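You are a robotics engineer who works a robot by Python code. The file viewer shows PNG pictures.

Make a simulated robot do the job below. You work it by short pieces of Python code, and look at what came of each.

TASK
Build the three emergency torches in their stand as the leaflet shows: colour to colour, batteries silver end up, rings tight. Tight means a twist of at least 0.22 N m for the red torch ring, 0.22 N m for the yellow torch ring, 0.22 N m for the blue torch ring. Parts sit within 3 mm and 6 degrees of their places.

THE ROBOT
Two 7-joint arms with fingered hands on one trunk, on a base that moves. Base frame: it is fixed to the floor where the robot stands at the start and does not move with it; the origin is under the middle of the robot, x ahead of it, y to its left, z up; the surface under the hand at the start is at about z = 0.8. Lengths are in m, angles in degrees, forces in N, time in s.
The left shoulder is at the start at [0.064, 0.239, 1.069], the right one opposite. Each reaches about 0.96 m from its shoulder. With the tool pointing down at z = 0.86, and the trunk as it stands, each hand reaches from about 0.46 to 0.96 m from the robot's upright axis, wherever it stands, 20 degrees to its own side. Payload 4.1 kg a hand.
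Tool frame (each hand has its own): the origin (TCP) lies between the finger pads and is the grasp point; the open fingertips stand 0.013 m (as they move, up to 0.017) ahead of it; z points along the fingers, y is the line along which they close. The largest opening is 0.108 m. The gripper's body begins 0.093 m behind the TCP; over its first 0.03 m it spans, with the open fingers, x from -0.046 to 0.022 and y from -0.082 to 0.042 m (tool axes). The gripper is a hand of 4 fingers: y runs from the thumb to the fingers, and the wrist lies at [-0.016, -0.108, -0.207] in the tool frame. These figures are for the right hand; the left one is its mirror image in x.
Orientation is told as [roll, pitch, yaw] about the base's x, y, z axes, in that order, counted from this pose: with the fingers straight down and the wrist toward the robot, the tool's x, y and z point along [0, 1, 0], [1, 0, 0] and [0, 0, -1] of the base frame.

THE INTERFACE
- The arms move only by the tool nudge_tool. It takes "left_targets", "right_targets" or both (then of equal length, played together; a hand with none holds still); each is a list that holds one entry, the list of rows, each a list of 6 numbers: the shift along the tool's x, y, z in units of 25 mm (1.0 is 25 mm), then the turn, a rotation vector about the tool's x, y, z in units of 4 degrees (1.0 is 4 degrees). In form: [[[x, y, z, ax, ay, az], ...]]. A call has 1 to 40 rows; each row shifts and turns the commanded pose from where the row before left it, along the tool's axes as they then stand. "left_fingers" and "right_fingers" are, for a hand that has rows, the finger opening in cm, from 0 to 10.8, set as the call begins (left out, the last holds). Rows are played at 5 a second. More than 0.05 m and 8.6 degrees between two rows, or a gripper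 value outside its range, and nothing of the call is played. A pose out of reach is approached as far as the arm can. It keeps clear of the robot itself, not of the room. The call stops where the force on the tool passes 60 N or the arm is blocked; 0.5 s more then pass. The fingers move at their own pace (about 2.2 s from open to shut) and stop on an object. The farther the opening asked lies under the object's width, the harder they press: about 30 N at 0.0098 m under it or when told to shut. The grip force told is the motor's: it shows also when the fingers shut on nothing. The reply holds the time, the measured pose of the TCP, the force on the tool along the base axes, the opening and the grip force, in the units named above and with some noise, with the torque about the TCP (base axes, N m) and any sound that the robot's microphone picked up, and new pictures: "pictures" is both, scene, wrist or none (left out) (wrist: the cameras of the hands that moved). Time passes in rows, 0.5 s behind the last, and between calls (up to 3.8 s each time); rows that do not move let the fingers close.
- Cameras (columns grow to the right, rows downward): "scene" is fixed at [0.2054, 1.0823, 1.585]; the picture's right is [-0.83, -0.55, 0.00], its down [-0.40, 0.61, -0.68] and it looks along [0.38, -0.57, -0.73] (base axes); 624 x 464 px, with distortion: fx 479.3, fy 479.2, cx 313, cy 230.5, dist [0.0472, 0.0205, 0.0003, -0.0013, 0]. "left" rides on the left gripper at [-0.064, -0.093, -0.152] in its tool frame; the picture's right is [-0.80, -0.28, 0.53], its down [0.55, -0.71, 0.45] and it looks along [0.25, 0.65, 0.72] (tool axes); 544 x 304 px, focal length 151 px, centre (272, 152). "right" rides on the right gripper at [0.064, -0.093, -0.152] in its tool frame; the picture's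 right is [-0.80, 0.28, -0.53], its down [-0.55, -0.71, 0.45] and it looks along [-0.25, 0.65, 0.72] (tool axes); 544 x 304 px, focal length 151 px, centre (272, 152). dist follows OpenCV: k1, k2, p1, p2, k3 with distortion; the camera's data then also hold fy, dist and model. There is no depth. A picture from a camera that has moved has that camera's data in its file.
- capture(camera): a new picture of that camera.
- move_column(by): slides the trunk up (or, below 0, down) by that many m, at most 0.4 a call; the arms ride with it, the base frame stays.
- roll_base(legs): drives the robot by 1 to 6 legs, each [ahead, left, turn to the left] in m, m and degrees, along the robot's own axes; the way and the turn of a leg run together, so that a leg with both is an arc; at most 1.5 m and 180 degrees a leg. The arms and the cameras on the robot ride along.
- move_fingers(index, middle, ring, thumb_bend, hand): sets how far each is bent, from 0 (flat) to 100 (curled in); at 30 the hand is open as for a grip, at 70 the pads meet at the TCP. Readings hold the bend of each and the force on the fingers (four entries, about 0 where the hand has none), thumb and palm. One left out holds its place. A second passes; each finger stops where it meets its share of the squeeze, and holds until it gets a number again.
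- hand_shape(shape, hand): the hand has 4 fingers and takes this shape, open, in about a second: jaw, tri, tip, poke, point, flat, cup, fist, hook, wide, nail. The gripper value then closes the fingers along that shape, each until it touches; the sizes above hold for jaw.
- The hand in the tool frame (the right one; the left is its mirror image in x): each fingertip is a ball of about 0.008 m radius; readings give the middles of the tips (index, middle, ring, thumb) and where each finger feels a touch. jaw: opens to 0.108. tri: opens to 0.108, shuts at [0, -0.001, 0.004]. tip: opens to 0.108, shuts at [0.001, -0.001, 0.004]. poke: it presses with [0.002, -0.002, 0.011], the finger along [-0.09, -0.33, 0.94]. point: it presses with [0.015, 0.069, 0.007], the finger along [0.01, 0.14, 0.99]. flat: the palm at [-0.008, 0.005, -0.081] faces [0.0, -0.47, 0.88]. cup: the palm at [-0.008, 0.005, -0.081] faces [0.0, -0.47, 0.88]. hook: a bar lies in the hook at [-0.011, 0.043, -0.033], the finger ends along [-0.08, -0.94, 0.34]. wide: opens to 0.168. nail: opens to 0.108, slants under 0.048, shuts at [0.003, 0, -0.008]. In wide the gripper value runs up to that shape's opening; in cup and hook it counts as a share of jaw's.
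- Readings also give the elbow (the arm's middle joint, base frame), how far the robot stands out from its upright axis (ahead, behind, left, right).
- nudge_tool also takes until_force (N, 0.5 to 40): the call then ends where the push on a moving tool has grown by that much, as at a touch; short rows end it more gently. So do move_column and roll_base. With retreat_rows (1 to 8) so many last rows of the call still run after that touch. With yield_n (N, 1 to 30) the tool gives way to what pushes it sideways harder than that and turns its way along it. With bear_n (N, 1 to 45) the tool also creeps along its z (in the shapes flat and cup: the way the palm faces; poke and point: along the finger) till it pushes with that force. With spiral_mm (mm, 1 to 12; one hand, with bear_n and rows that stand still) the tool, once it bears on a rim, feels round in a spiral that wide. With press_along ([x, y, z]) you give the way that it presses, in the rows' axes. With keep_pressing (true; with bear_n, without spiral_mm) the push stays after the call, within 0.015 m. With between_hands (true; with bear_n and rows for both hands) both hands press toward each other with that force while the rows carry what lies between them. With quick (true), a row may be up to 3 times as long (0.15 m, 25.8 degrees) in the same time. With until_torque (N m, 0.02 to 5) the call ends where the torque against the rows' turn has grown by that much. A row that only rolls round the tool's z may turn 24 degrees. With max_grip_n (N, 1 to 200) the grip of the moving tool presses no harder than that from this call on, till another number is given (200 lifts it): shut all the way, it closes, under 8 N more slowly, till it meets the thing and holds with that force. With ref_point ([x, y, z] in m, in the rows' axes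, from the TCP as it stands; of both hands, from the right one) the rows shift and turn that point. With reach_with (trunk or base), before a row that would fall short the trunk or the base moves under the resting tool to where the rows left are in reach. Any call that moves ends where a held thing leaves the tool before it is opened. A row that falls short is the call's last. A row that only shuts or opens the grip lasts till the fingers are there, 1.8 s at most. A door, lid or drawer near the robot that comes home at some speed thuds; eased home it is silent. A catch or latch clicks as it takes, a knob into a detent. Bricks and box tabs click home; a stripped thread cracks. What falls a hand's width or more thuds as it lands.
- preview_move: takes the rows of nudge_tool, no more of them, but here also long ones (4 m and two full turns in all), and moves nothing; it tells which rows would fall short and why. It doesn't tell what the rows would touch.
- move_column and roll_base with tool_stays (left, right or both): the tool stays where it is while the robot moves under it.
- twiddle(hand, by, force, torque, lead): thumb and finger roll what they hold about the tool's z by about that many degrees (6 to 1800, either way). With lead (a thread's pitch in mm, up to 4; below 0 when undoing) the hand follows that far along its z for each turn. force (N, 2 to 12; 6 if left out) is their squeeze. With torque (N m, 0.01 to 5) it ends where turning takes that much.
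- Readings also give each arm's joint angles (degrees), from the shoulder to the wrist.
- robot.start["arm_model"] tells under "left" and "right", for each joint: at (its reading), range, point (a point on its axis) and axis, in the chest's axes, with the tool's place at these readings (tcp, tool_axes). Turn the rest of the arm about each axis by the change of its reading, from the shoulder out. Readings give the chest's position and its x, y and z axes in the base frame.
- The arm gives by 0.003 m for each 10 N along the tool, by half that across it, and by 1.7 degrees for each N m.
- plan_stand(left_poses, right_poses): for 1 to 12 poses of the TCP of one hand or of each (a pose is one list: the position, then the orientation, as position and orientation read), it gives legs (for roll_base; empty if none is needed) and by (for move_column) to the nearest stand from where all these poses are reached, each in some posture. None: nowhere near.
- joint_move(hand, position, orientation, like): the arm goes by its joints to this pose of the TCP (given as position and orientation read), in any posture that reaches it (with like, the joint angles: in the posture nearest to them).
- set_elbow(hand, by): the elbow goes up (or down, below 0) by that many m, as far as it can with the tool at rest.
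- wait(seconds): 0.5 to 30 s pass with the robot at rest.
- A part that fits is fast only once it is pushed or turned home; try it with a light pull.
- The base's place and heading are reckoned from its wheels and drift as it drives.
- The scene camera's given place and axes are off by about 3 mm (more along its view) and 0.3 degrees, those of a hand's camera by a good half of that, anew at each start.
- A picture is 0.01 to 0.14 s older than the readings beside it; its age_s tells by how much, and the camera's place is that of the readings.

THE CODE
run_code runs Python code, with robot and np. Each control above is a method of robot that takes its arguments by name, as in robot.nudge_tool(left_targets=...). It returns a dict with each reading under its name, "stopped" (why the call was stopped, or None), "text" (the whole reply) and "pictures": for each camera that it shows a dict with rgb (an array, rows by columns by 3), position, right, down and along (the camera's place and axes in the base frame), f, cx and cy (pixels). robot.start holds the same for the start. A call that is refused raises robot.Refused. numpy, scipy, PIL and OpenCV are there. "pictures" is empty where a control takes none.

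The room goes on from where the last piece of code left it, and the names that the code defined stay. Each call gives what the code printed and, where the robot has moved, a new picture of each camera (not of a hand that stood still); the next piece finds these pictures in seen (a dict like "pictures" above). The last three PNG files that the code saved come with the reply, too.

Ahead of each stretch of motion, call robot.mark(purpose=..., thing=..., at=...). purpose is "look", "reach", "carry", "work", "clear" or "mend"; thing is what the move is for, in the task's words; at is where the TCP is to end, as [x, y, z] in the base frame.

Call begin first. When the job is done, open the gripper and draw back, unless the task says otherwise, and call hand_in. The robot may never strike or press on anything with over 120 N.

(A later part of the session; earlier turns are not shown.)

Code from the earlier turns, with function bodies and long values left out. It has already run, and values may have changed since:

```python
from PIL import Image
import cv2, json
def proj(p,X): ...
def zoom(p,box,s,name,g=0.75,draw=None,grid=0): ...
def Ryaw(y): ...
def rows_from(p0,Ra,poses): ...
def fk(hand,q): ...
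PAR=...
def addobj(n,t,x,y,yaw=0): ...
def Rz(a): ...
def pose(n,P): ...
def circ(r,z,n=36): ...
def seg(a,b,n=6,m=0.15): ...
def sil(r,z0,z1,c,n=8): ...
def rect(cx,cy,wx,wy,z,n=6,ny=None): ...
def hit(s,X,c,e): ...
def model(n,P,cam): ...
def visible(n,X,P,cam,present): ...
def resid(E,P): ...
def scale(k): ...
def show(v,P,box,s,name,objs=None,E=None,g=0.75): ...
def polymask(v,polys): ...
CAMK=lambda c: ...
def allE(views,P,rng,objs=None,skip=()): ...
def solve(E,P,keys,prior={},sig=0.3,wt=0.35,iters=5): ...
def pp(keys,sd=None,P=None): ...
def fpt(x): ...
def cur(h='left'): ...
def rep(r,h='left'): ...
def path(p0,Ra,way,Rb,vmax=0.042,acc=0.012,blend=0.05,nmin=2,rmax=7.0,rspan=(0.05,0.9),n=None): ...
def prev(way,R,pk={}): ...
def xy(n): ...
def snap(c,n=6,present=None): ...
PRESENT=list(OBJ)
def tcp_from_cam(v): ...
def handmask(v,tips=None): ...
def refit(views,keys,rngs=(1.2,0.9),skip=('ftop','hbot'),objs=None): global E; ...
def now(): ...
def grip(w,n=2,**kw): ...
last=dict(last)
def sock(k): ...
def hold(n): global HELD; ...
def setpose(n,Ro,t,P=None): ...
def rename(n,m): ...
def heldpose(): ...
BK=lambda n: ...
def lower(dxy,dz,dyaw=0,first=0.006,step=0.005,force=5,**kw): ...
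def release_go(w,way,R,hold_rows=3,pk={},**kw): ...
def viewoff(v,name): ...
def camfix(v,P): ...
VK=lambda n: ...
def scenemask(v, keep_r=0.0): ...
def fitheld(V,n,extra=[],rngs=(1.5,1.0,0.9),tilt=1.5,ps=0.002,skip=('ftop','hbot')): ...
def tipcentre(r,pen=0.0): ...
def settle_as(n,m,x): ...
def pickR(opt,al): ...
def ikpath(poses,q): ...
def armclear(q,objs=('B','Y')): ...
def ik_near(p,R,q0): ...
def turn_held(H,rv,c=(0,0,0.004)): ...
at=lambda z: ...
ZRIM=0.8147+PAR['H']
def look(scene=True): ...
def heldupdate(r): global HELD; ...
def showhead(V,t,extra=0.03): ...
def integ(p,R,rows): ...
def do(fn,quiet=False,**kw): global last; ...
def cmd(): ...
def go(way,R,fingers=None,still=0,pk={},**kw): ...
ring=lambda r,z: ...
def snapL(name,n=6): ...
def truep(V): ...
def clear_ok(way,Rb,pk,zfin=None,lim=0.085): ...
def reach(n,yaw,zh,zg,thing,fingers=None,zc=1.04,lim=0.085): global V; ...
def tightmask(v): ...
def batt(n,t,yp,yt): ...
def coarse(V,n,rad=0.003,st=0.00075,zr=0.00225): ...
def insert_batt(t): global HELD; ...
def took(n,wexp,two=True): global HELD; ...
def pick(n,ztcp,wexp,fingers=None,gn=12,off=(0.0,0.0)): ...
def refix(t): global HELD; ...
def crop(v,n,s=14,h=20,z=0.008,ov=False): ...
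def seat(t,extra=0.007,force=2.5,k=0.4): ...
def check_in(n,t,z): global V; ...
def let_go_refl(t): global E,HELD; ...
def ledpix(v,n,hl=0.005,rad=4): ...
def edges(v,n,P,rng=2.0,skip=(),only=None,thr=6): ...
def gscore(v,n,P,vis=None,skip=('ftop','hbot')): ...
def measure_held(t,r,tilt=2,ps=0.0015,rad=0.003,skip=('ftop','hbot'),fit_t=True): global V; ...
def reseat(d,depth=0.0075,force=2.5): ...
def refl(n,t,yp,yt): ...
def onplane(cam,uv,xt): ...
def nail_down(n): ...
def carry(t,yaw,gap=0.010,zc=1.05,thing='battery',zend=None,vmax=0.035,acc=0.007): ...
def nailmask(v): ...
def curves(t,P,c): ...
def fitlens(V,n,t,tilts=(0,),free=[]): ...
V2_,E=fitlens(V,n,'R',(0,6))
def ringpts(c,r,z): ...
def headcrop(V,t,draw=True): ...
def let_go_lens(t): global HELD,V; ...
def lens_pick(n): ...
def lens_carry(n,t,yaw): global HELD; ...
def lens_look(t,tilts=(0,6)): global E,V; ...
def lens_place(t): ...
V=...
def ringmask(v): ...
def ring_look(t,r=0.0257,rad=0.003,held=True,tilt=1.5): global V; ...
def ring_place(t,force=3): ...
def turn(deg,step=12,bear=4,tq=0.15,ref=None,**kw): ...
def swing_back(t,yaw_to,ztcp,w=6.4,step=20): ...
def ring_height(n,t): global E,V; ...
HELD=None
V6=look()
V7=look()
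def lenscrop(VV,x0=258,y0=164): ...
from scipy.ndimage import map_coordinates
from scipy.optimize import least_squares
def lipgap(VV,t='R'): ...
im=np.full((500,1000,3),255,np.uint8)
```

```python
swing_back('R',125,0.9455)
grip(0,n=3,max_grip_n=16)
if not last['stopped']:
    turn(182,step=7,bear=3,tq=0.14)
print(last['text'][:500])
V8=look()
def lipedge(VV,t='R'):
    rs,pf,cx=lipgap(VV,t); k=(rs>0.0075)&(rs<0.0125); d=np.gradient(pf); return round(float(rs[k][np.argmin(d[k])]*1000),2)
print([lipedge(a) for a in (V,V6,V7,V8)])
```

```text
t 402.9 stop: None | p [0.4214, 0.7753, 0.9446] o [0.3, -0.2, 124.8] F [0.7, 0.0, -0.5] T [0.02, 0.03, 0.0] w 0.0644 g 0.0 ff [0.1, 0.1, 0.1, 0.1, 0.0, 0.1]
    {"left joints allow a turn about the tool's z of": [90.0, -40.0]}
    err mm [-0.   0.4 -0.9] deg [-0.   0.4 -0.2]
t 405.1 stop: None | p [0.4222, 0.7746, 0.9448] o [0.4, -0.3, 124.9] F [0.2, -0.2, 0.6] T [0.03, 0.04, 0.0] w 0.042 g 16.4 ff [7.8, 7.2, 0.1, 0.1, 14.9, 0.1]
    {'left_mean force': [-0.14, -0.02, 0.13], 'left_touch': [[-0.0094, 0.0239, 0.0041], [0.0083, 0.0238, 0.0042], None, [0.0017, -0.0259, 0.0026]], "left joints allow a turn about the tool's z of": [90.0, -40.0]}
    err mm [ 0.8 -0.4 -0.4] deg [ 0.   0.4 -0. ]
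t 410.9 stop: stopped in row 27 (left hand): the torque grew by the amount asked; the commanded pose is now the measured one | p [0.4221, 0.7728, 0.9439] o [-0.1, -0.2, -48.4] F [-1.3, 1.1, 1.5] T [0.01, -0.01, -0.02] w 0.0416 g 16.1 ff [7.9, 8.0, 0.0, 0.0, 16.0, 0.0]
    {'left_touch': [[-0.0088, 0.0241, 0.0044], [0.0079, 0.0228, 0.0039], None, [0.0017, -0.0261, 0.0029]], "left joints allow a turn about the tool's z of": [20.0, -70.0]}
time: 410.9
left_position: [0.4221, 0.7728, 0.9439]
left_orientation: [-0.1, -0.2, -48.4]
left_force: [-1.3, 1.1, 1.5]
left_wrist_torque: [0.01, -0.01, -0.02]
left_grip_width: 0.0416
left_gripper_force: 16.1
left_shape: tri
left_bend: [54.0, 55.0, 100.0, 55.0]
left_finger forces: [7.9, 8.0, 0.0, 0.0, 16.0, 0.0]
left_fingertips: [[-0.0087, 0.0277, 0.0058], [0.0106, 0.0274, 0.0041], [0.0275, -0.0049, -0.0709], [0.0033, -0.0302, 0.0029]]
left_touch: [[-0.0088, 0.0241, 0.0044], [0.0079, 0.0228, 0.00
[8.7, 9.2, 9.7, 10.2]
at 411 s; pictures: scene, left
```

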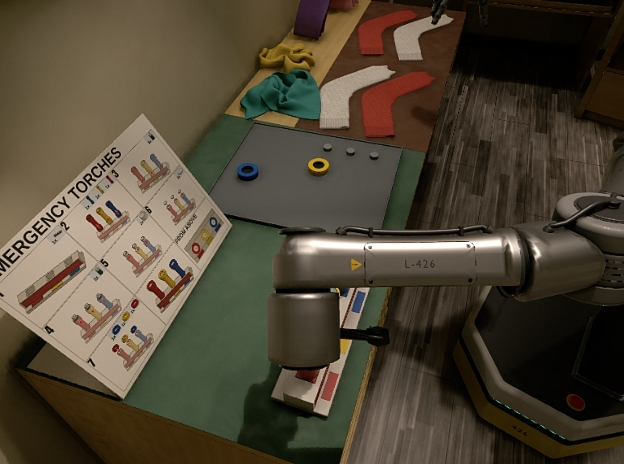

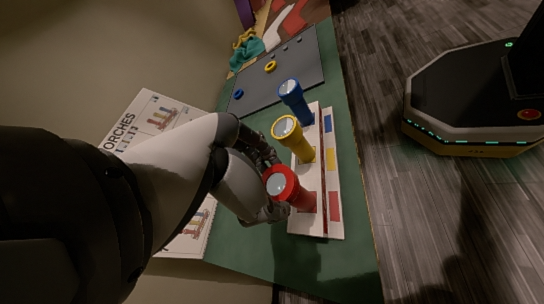

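```python
do('nudge_tool',left_targets=[[[0.]*6]*1+[[0.,0,0,0,0,0.5]]*9],left_fingers=0,max_grip_n=28,bear_n=3,until_torque=0.31)
print(last['text'][:700])
```

```text
t 413.0 stop: stopped in row 6 (left hand): the torque grew by the amount asked; the commanded pose is now the measured one | p [0.4206, 0.7749, 0.9437] o [-0.1, -0.3, -54.7] F [0.3, 0.8, 1.2] T [-0.01, -0.01, 0.2] w 0.0377 g 28.0 ff [14.2, 14.1, 0.0, 0.0, 27.2, 0.0]
    {'left_touch': [[-0.0094, 0.0237, 0.0042], [0.0083, 0.0228, 0.0034], None, [0.0007, -0.0263, 0.0026]], "left joints allow a turn about the tool's z of": [20.0, -80.0]}
time: 413.0
left_position: [0.4206, 0.7749, 0.9437]
left_orientation: [-0.1, -0.3, -54.7]
left_force: [0.3, 0.8, 1.2]
left_wrist_torque: [-0.01, -0.01, 0.2]
left_grip_width: 0.0377
left_gripper_force: 28.0
left_shape: tri
left_bend: [55.0, 55.0, 100.0, 55.0]
left_finger forces: [14.2, 14.1, 0.0, 0.0, 27.2, 0.0]
left_fingertips: [[-0.0097, 0.028, 0.0049], [0.0085, 0.0278, 0.004], [0.0275, -0.0049, -0.0709], [0.0028, -0.0298, 0.0035]]
left_touch: [[-0.0094, 0.0237, 0.0042], [0.0083, 0.0228, 0.0034], -, [0.0007, -0.0263, 0.0026]]
left_joint angles: [55.2, 100.8, -61.4, 47.9, 142.5, -93.8, -89.6]
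left_elbow: [0.1544, 0.6054, 1.1676]
right_position: [0.5806, -0.1578, 1.0378]
right_orientation: [-
at 413 s; pictures: scene, left
```

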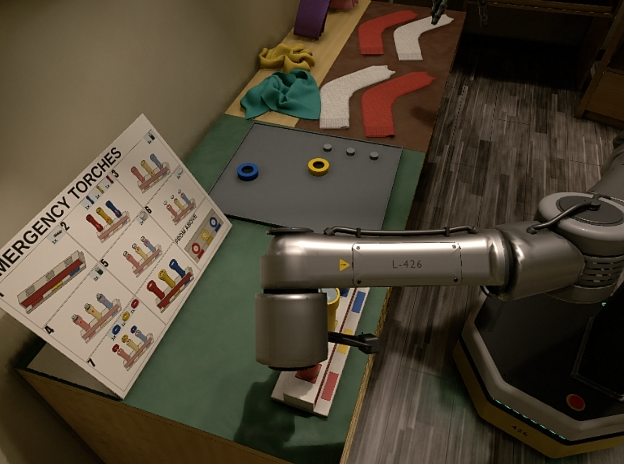

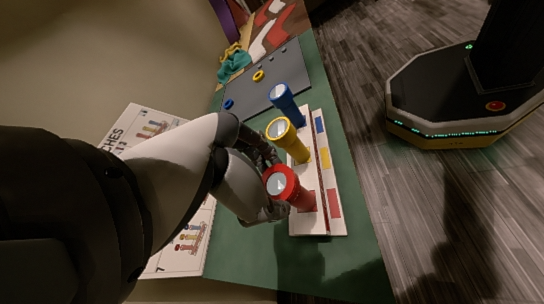

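```python
do('nudge_tool',left_targets=[[[0.,0,0,0,0,0.3125]]*2+[[0.]*6]*2])
print(last['text'][:400])
r=robot.capture(camera='left'); print([k for k in r if k!='pictures'][:30]); print(r.get('left_wrist_torque'))
```

```text
t 414.3 stop: None | p [0.4207, 0.7746, 0.9437] o [-0.2, -0.2, -56.7] F [0.2, 1.7, 1.6] T [0.02, -0.05, 0.36] w 0.0377 g 28.2 ff [13.9, 14.0, 0.1, 0.0, 27.5, 0.0]
    {'left_mean force': [0.31, 1.83, 1.32], 'left_touch': [[-0.0087, 0.0243, 0.0033], [0.0078, 0.0239, 0.0043], None, [0.0014, -0.0263, 0.0023]], "left joints allow a turn about the tool's z of": [20.0, -80.0]}
    err mm [ 0.1 -0.3  0. ] deg [0.  0.2 0.5]
time: 414.3
left_position: [0.4207, 0.7746, 0.9437]
left_orientation: [-0.2, -0.2, -56.7]
left_force: [0.2, 1.7, 1.6]
left_mean force: [0.31, 1.83, 1.32]
left_wrist_torque: [0.02, -0.05, 0.36]
left_grip_width: 0.0377
left_gripper_force: 28.2
left_shape: tri
left_bend: [55.0, 55.0, 100.0, 55.0]
left_finger forces: [13.9, 14.0, 0.1, 0.0, 27.5, 0.0]
left_fingertips: [[-0.0097, 0.028, 0.0049], [0.0085
['stopped', 'text', 'taken']
None
at 414 s; pictures: scene
```

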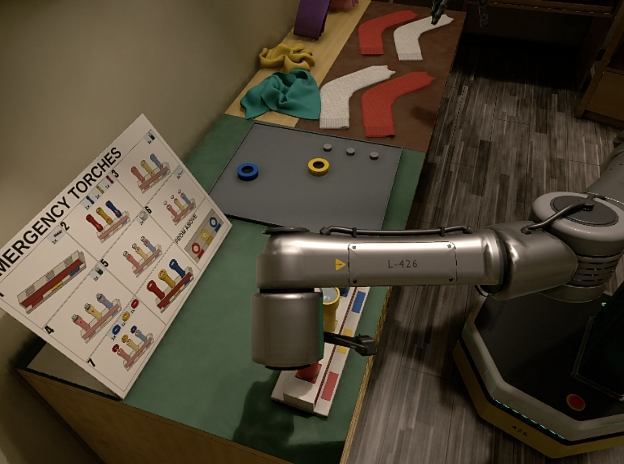

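```python
V9=look(); print('lip edge tight',lipedge(V9))
PAR['ringRh.x'],PAR['ringRh.y']=xy('R'); PAR['ringRh.z']=ZRIM+0.003-PAR['hg']; PAR['ringRh.ax']=PAR['ringRh.ay']=0.
p,R=cur()
robot.mark(purpose='clear',thing='red torch ring',at=[float(p[0]),float(p[1]),float(p[2]+0.02)])
do('nudge_tool',left_targets=[[[0.]*6]*3+rows_from(p,R,[(p+[0,0,z],R) for z in (0.004,0.011,0.02)])],left_fingers=6.8)
print(PRESENT)
ok=reach('ringY',10,0.858,0.8243,'yellow torch ring',fingers=6.8,zc=1.02); print(ok)
if 'V' in globals():
    u=proj(camfix(V['left'],PAR),np.r_[xy('ringY'),0.82])[0].round().astype(int); show(V['left'],PAR,(u[0]-45,u[1]-45,u[0]+45,u[1]+45),10,'a.png',E=E)
```

```text
lip edge tight 10.4
t 417.0 stop: None | p [0.4193, 0.7749, 0.9638] o [-0.2, -0.4, -57.4] F [-0.5, 0.9, 0.6] T [-0.02, 0.01, 0.04] w 0.0689 g 0.0 ff [0.0, 0.1, 0.0, 0.0, 0.0, 0.0]
    {"left joints allow a turn about the tool's z of": [10.0, -220.0]}
    err mm [-1.3  0.1  0.1] deg [-0.1 -0.  -0.4]
['ringY', 'ringB', 'stand', 'B', 'Y', 'R', 'ringRh']
rows 26 arm clearance 0.152 q [ 64.  65. -71. 107.  47. -68.  76.]
every row is in reach
t 423.0 stop: None | p [0.7104, 0.2948, 0.8556] o [0.1, 0.1, 9.5] F [-0.7, -0.5, -0.1] T [-0.01, 0.01, -0.01] w 0.0689 g 0.1 ff [0.1, 0.1, 0.0, 0.0, 0.0, 0.0]
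    {"left joints allow a turn about the tool's z of": [150.0, -120.0]}
    err mm [-2.8 -3.  -2.4] deg [ 0.1  0.1 -0.5]
[ 66.6  66.5 -69.2 109.5  50.1 -70.2  74.7] [0.346 0.519 1.05 ] [0.151, 0.197, 0.261]
rms 0.302 n 602
ringY shift [ 0.1 -0. ] edge pts 82 true-cmd [0.2 1.1 0.5]
True
at 423 s; pictures: scene, left, a.png
```

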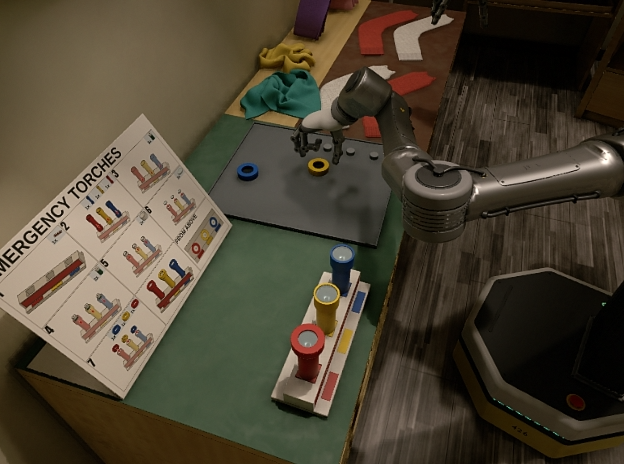

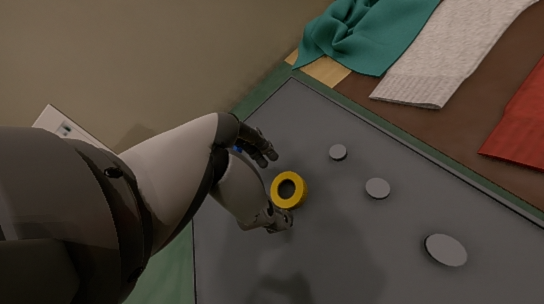

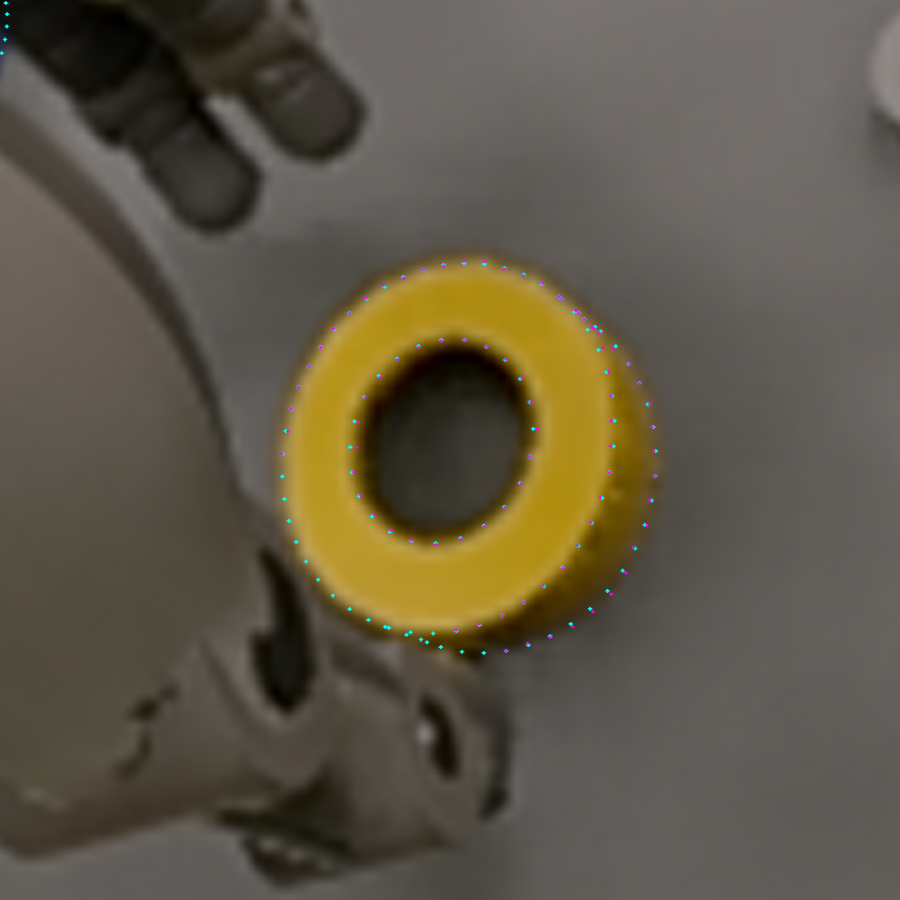

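```python
ok=pick('ringY',0.8243,0.0514,gn=18); print(ok,HELD[0] if HELD else None, HELD[2] if HELD else None)
q=np.array(last['left_joint angles'])
p,R=cmd()
for s in np.linspace(0,1,12):
    q=ik_near(np.r_[p[:2]+(xy('Y')-p[:2])*s,1.02],Ryaw(10+105*s),q)
print(q.round(0))
for y in [140,125,110,90,60,30,0,-30,-45,-60,-70]:
    q=ik_near(np.r_[xy('Y'),0.948],Ryaw(y),q); print(y,np.round(q,0),armclear(q,('B','Y','R')))
print({i:j['range'] for i,j in enumerate(robot.start['arm_model']['left']['joints'])} if isinstance(robot.start['arm_model']['left'],dict) and 'joints' in robot.start['arm_model']['left'] else robot.start['arm_model']['left'])
```

```text
t 424.5 stop: None | p [0.7133, 0.2981, 0.8256] o [0.3, -0.2, 10.0] F [0.1, -0.1, 0.0] T [-0.01, -0.02, -0.02] w 0.0689 g 0.1 ff [0.1, 0.0, 0.0, 0.0, 0.0, 0.0]
    {"left joints allow a turn about the tool's z of": [150.0, -120.0]}
    err mm [-0.1  0.3  1.3] deg [ 0.3 -0.1  0. ]
t 426.4 stop: None | p [0.7136, 0.298, 0.8253] o [0.3, -0.2, 10.0] F [0.0, 0.2, 0.2] T [-0.02, -0.02, 0.0] w 0.043 g 17.3 ff [8.2, 9.1, 0.0, 0.1, 16.3, 0.1]
    {'left_mean force': [-0.02, -0.22, 0.05], 'left_touch': [[-0.0081, 0.0224, 0.0041], [0.0077, 0.0223, 0.0034], None, [0.0027, -0.0263, 0.0029]], "left joints allow a turn about the tool's z of": [150.0, -120.0]}
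    err mm [0.3 0.1 0.6] deg [ 0.2 -0.1  0. ]
tips [[-0.0087, 0.0282, 0.0042], [0.0089, 0.0273, 0.0042], [0.0267, -0.0077, -0.0662], [0.0027, -0.0323, 0.003]] centre [-0.0014 -0.0018  0.0308]
True ringYh [-0.0014 -0.0018  0.0149]
[  71.  105.  -67.  105.   78. -113.  127.]
140 [  73.   99.  -77.   98.   87. -115.  152.] (array([0.173, 0.598, 1.176]), [0.208, 0.219, 0.257])
125 [  72.  103.  -78.  105.   81. -109.  140.] (array([0.15 , 0.6  , 1.183]), [0.207, 0.222, 0.264])
110 [  71.  107.  -78.  111.   75. -101.  129.] (array([0.124, 0.602, 1.19 ]), [0.207, 0.223, 0.268])
90 [ 70. 112. -80. 116.  69. -88. 113.] (array([0.088, 0.6  , 1.201]), [0.208, 0.223, 0.268])
60 [ 69. 120. -83. 120.  65. -64.  88.] (array([0.038, 0.591, 1.216]), [0.217, 0.223, 0.257])
30 [ 70. 125. -87. 116.  77. -43.  51.] (array([0.011, 0.584, 1.221]), [0.233, 0.223, 0.241])
0 [ 83. 123. -93. 106. 109. -43.  -5.] (array([0.015, 0.591, 1.205]), [0.25, 0.223, 0.224])
-30 [ 90. 117. -97.  89. 135. -60. -51.] (array([0.057, 0.599, 1.198]), [0.264, 0.223, 0.211])
-45 [ 90. 112. -98.  80. 142. -71. -68.] (array([0.088, 0.601, 1.198]), [0.268, 0.223, 0.208])
-60 [ 89. 107. -98.  71. 146. -82. -83.] (array([0.123, 0.6  , 1.197]), [0.269, 0.223, 0.207])
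-70 [ 88. 104. -97.  66. 147. -89. -93.] (array([0.147, 0.597, 1.195]), [0.266, 0.223, 0.207])
{'at': [-16.51, 85.05, 55.01, 127.25, 91.71, -91.62, 29.83], 'range': [[-66.0, 170.0], [-23.0, 147.0], [-147.0, 147.0], [2.0, 144.0], [-164.0, 164.0], [-115.0, 115.0], [-172.0, 172.0]], 'point': [[0.0665, 0.1633, 0.0009], [0.0603, 0.2366, 0.0019], [0.048, 0.3505, -0.0061], [0.0435, 0.6203, -0.0048], [0.1264, 0.5949, 0.0633], [0.3031, 0.5392, 0.2058], [0.3365, 0.5394, 0.162]], 'axis': [[0.001, -0.9547, -0.2977], [0.9596, 0.0846, -0.2682], [0.1069, -0.9918, 0.0696], [0.6369, 0.0146, -0.7708], [-0.6724, 0.4995, -0.5462], [-0.3959, -0.8663, -0.3047], [-0.6061, -0.0028, 0.7954]], 'slides': [False, False, False, False, False, False, False], 'tcp': [0.4125, 0.5238, -0.0007], 'tool_axes': [[0.0003, 1.0, 0.0038], [1.0, -0.0003, 0.0054], [0.0054, 0.0038, -1.0]]}
at 426 s; pictures: scene, left
```

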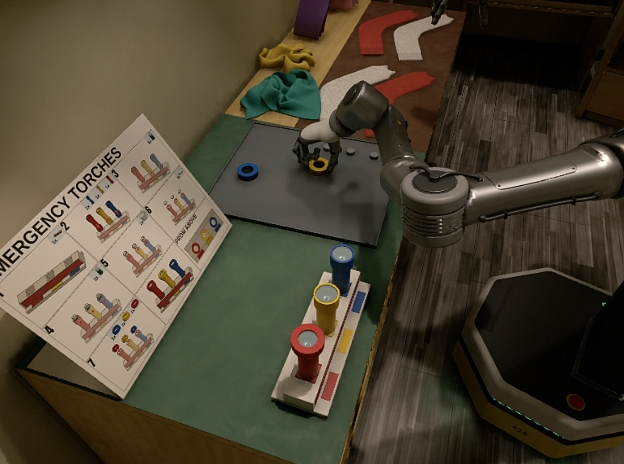

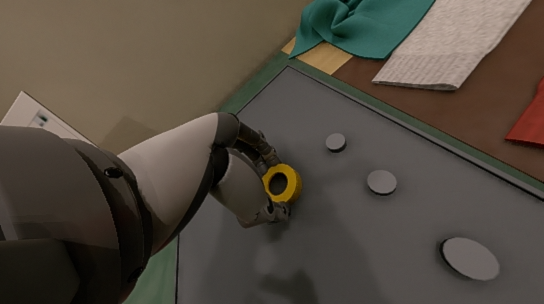

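```python
ok=carry('Y',105,gap=0.006,zc=1.015,thing='yellow torch ring',zend=0.95); print(ok)
if ok: ring_look('Y')
```

```text
every row is in reach
t 433.8 stop: None | p [0.441, 0.6873, 0.9658] o [0.2, -0.2, 104.9] F [-0.9, -0.1, 0.6] T [0.03, -0.01, 0.0] w 0.041 g 17.8 ff [8.2, 8.6, 0.0, 0.1, 16.0, 0.0]
    {'left_mean force': [-0.08, -0.05, -0.04], 'left_touch': [[-0.0077, 0.0234, 0.0039], [0.0089, 0.0222, 0.0043], None, [0.0023, -0.026, 0.0024]], "left joints allow a turn about the tool's z of": [270.0, -60.0]}
    err mm [-1.  -1.8  1.2] deg [ 0.1  0.2 -0.1]
True
tip centre [-0.0039 -0.0022  0.0308]
rms 0.297 n 566
coarse [(261, [-2.3, 1.5, -1.5]), (256, [-1.5, 0.7, 0.0]), (256, [-2.3, 1.5, -2.2])] at 0: 219
pred ringYh.x=444.02, ringYh.y=688.18, ringYh.z=949.45, ringYh.ax=0.03, ringYh.ay=-0.10
rms 0.301 n 639
ringYh.x=443.77±0.58, ringYh.y=687.90±0.71, ringYh.z=949.67±1.09, ringYh.ax=0.34±1.13, ringYh.ay=-0.22±1.09, v66.x=0.20±0.28, v66.y=-0.06±0.27, v66.z=0.33±0.42, v66.rx=-0.01±0.06, v66.ry=0.01±0.06, v66.rz=-0.02±0.06, Y.x=443.94±0.37, Y.y=687.34±0.42
offset [-0.16  0.57] bottom above rim 5.93
at 434 s; pictures: scene, left, a.png, b.png
```

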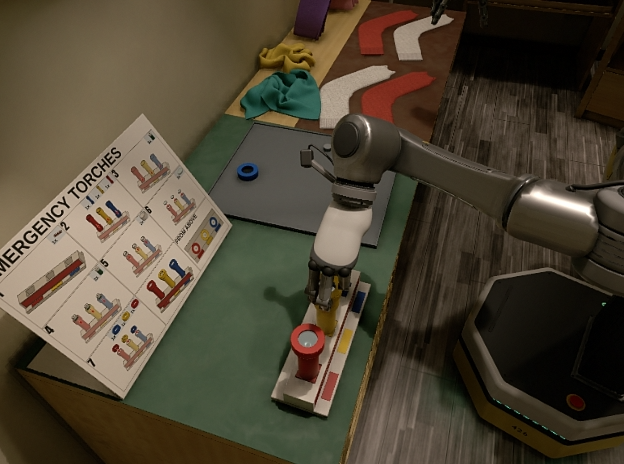

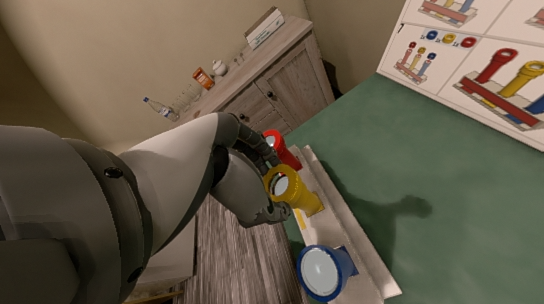

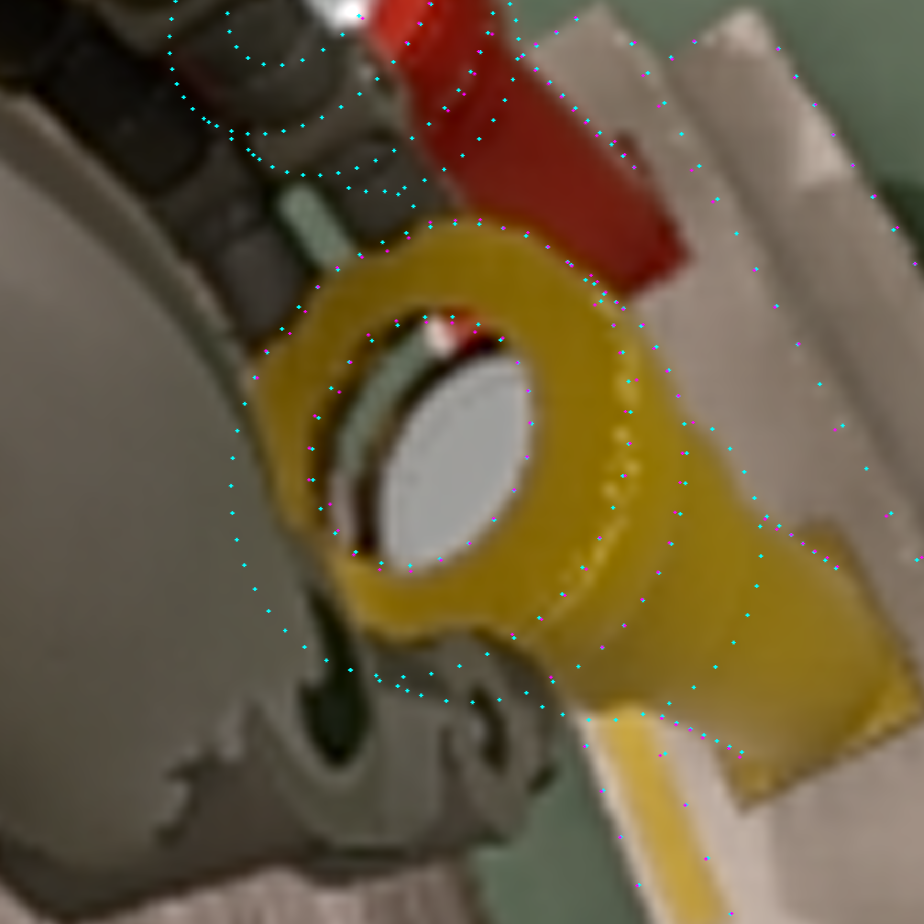

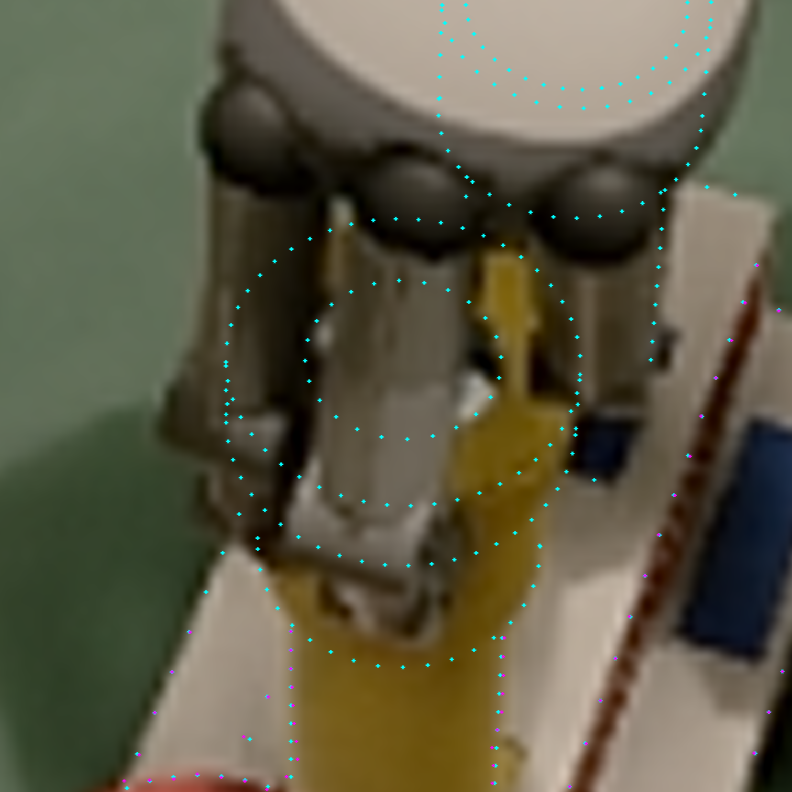

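```python
ok=ring_place('Y'); print(ok)
```

```text
t 435.5 stop: stopped in row 6 (left hand): the force on the tool changed by as much as was asked; the commanded pose now lies on the row's line, as far along as the tool got | p [0.4427, 0.6877, 0.9577] o [0.2, -0.2, 104.9] F [0.9, 0.3, 0.9] T [0.0, 0.0, 0.0] w 0.0411 g 18.1 ff [8.6, 9.3, 0.0, 0.1, 16.8, 0.1]
    {'left_touch': [[-0.008, 0.0228, 0.004], [0.0085, 0.0214, 0.0041], None, [0.0019, -0.0269, 0.0026]], "left joints allow a turn about the tool's z of": [270.0, -60.0]}
tip centre [-0.0039 -0.0022  0.0308]
rms 0.296 n 561
coarse [(283, [-1.5, 0.0, 0.8]), (283, [-1.5, 0.0, 0.0]), (282, [-1.5, -0.8, 1.5])] at 0: 242
pred ringYh.x=445.08, ringYh.y=687.42, ringYh.z=943.75, ringYh.ax=0.03, ringYh.ay=-0.10
rms 0.295 n 623
ringYh.x=445.01±0.61, ringYh.y=687.32±0.69, ringYh.z=943.97±1.07, ringYh.ax=0.46±1.15, ringYh.ay=0.38±1.15, v67.x=-0.13±0.28, v67.y=-0.31±0.26, v67.z=-0.08±0.41, v67.rx=-0.02±0.06, v67.ry=0.00±0.06, v67.rz=-0.01±0.06, Y.x=443.91±0.39, Y.y=687.37±0.41
offset [ 1.09 -0.06] bottom above rim 0.23
True
at 435 s; pictures: scene, left, a.png, b.png
```

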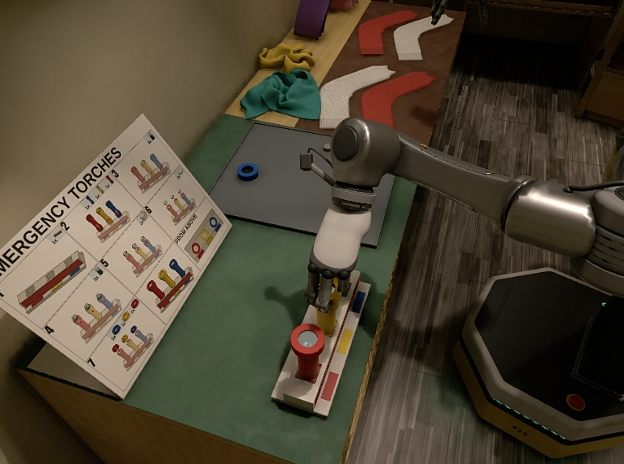

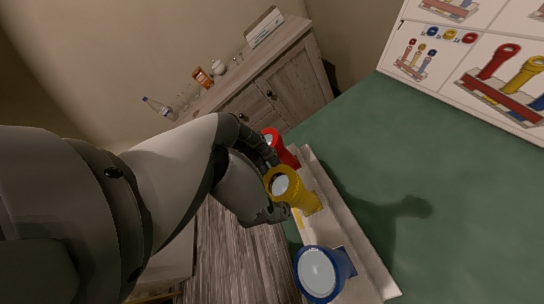

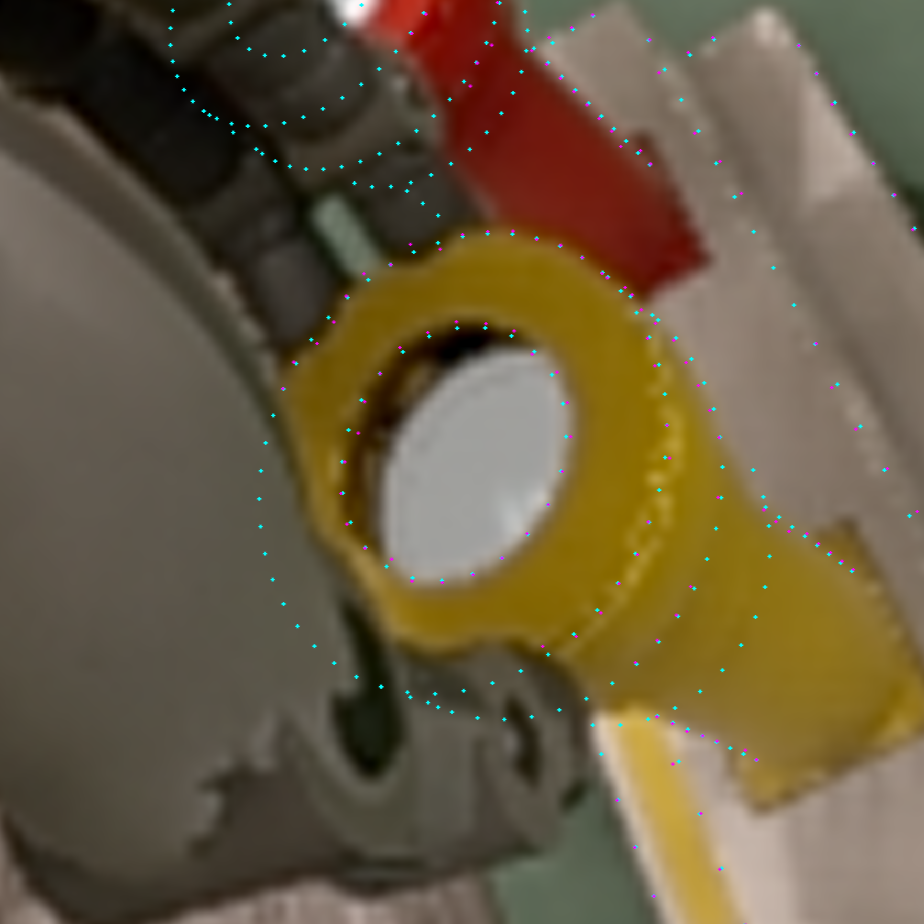

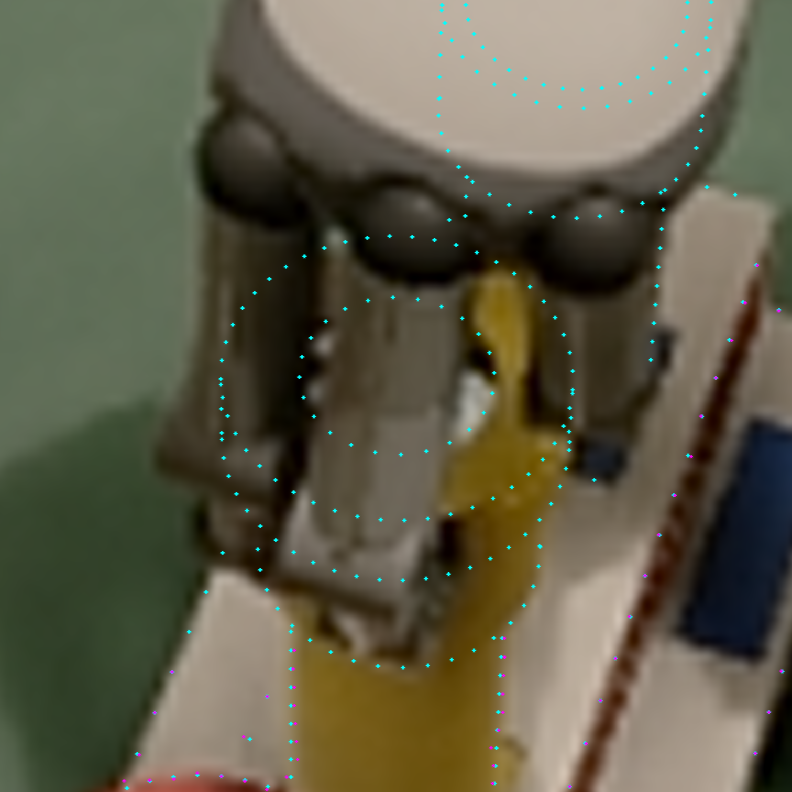

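```python
robot.mark(purpose='work',thing='yellow torch ring',at=[float(xy('Y')[0]),float(xy('Y')[1]),0.948])
p,R=cur(); d=xy('Y')-xy('ringYh')
rows=rows_from(p,R,[(p+np.r_[d*f,0],R) for f in (0.6,1.0)])+[[0.]*6]*4
do('nudge_tool',left_targets=[rows],bear_n=3)
ring_look('Y',rad=0.0015)
```

```text
t 437.2 stop: None | p [0.4415, 0.6875, 0.9562] o [0.2, -0.1, 104.8] F [0.5, 0.6, 2.2] T [0.0, 0.08, 0.01] w 0.0413 g 18.4 ff [8.4, 9.6, 0.0, 0.1, 17.0, 0.0]
    {'left_mean force': [0.29, 0.15, 2.44], 'left_touch': [[-0.008, 0.0228, 0.0043], [0.0081, 0.0209, 0.0037], None, [0.0022, -0.0277, 0.0033]], "left joints allow a turn about the tool's z of": [270.0, -60.0]}
tip centre [-0.0015 -0.0025  0.0301]
rms 0.306 n 563
coarse [(263, [0.8, 1.5, -0.7]), (262, [0.8, 1.5, 0.0]), (262, [0.8, 0.8, 0.8])] at 0: 238
pred ringYh.x=444.17, ringYh.y=687.62, ringYh.z=941.60, ringYh.ax=-0.07, ringYh.ay=-0.12
rms 0.304 n 625
ringYh.x=443.64±0.61, ringYh.y=687.56±0.71, ringYh.z=942.06±1.09, ringYh.ax=0.25±1.17, ringYh.ay=0.41±1.19, v68.x=0.24±0.27, v68.y=-0.17±0.26, v68.z=-0.05±0.40, v68.rx=-0.01±0.06, v68.ry=0.01±0.06, v68.rz=-0.03±0.06, Y.x=443.83±0.40, Y.y=687.28±0.41
offset [-0.19  0.28] bottom above rim -1.68
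at 437 s; pictures: scene, a.png, b.png
```

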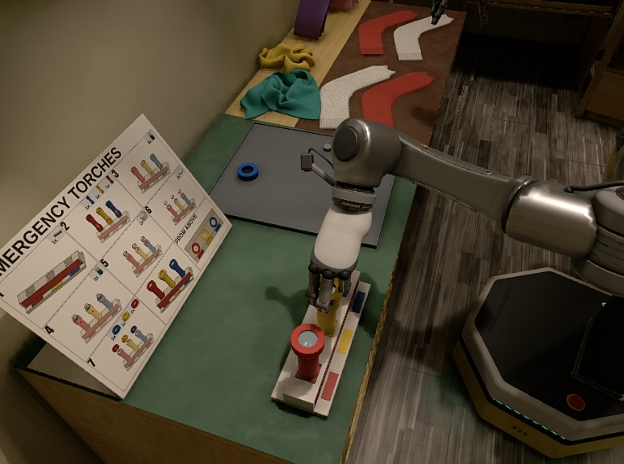

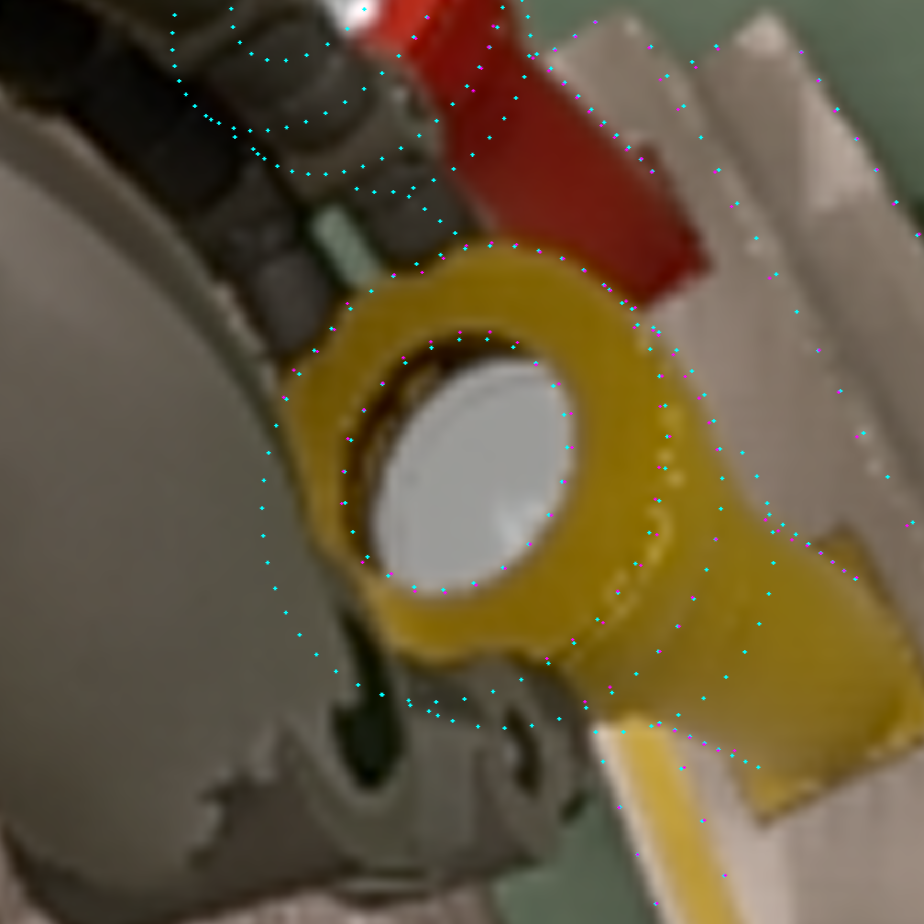

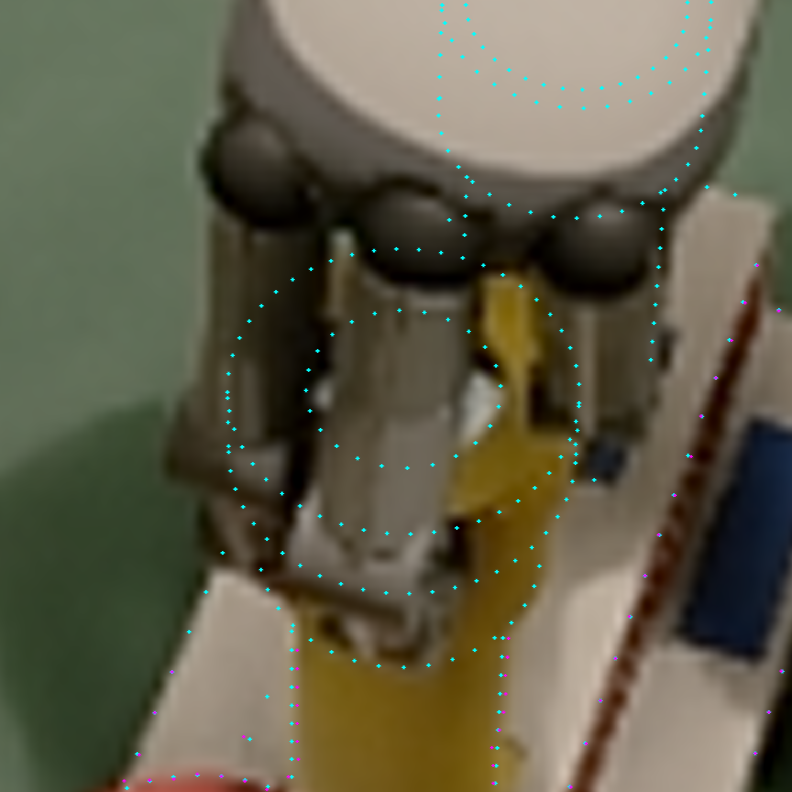

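```python
p,R=cur(); d=np.array([-0.0017,0.0])
rows=rows_from(p,R,[(p+np.r_[d*f,0],R) for f in (0.4,0.8,1.0)])+[[0.]*6]*4
do('nudge_tool',left_targets=[rows],bear_n=3)
ring_look('Y',rad=0.0015)
```

```text
t 439.1 stop: None | p [0.4378, 0.6882, 0.9526] o [0.1, -0.1, 104.8] F [0.5, 0.3, -0.4] T [0.03, 0.02, -0.01] w 0.0413 g 18.2 ff [8.5, 9.1, 0.1, 0.0, 16.7, 0.0]
    {'left_mean force': [0.26, 0.03, -0.27], 'left_touch': [[-0.0071, 0.0232, 0.0042], [0.0075, 0.0217, 0.0036], None, [0.0026, -0.0268, 0.0028]], "left joints allow a turn about the tool's z of": [270.0, -60.0]}
tip centre [-0.004  -0.0022  0.0308]
rms 0.311 n 550
coarse [(285, [-0.8, -0.8, -1.5]), (281, [-0.8, 0.0, -2.2]), (281, [-0.8, -0.8, -2.2])] at 0: 249
pred ringYh.x=442.49, ringYh.y=686.60, ringYh.z=935.84, ringYh.ax=-0.05, ringYh.ay=-0.22
rms 0.31 n 589
ringYh.x=442.48±0.65, ringYh.y=686.87±0.67, ringYh.z=935.90±1.13, ringYh.ax=0.06±1.22, ringYh.ay=-0.01±1.23, v69.x=0.95±0.27, v69.y=-0.38±0.26, v69.z=-0.30±0.40, v69.rx=-0.02±0.06, v69.ry=-0.03±0.06, v69.rz=-0.03±0.06, Y.x=444.03±0.42, Y.y=687.49±0.44
offset [-1.56 -0.62] bottom above rim -7.84
at 439 s; pictures: scene, left, a.png, b.png
```

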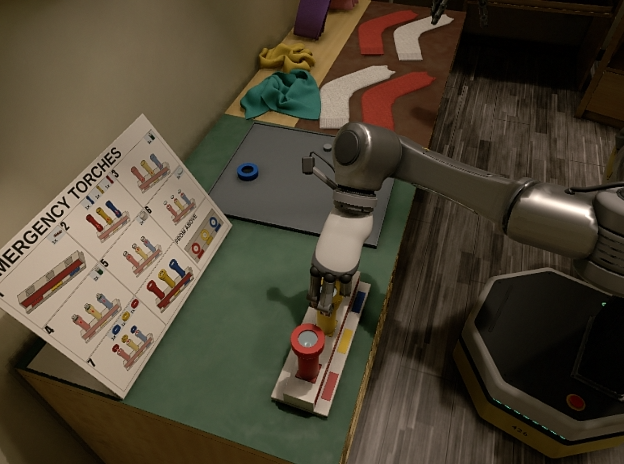

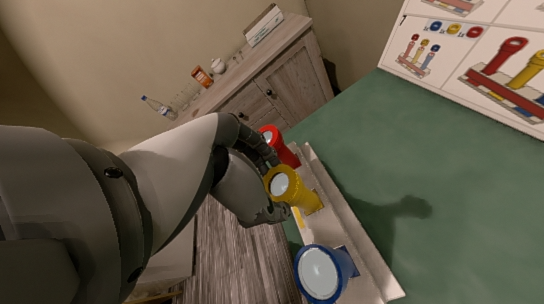

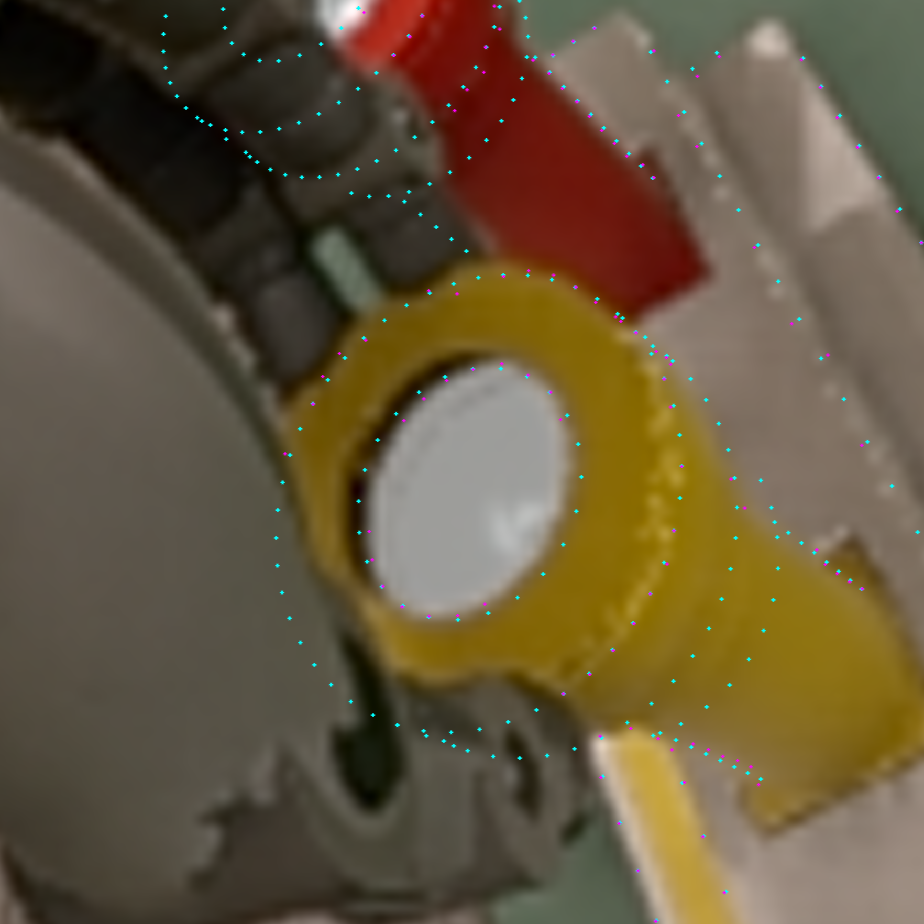

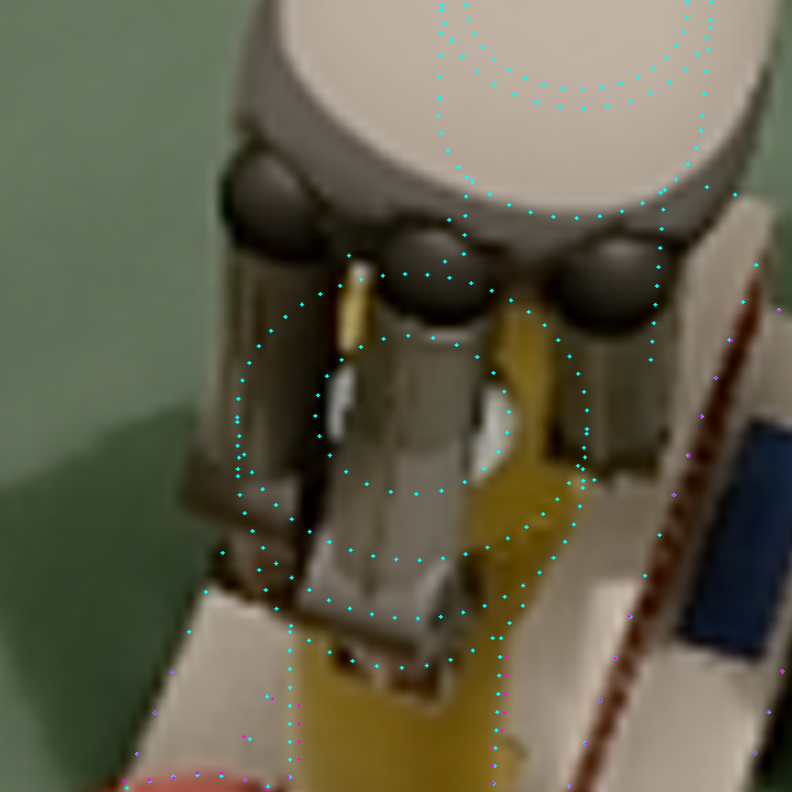

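```python
def turnrows(deg,step):
    n=int(np.ceil(abs(deg)/step)); w=np.ones(n+1); w[0]=w[-1]=0.5; w*=deg/w.sum()
    return [[0.,0,0,0,0,float(a/4)] for a in w]
p,R=cur(); d=np.array([0.0024,-0.0005])
rows=rows_from(p,R,[(p+np.r_[d*f,-0.001*f],R) for f in (0.5,1.0)])+[[0.]*6]+turnrows(165,11)
do('nudge_tool',left_targets=[rows],bear_n=4,until_torque=0.15,ref_point=[-0.002,-0.0012,0.0])
VY=[look()]; 
def lipedge2(VV,t):
    rs,pf,cx=lipgap(VV,t); k=(rs>0.006)&(rs<0.0125); d=np.gradient(pf); return round(float(rs[k][np.argmin(d[k])]*1000),2),cx.round(4)
print(lipedge2(VY[-1],'Y'))
zoom(VY[-1]['left'],(245,135,335,225),11,'b.png');
```

```text
t 443.4 stop: None | p [0.446, 0.6858, 0.9508] o [0.3, -0.1, -60.0] F [1.2, 0.9, 3.1] T [-0.01, -0.02, -0.01] w 0.0417 g 17.8 ff [8.7, 8.3, 0.1, 0.1, 16.9, 0.0]
    {'left_touch': [[-0.0083, 0.0221, 0.0037], [0.0081, 0.0214, 0.004], None, [0.0025, -0.0272, 0.0027]], "left joints allow a turn about the tool's z of": [100.0, -230.0]}
(6.0, array([0.4439, 0.6864]))
at 443 s; pictures: scene, left, b.png
```

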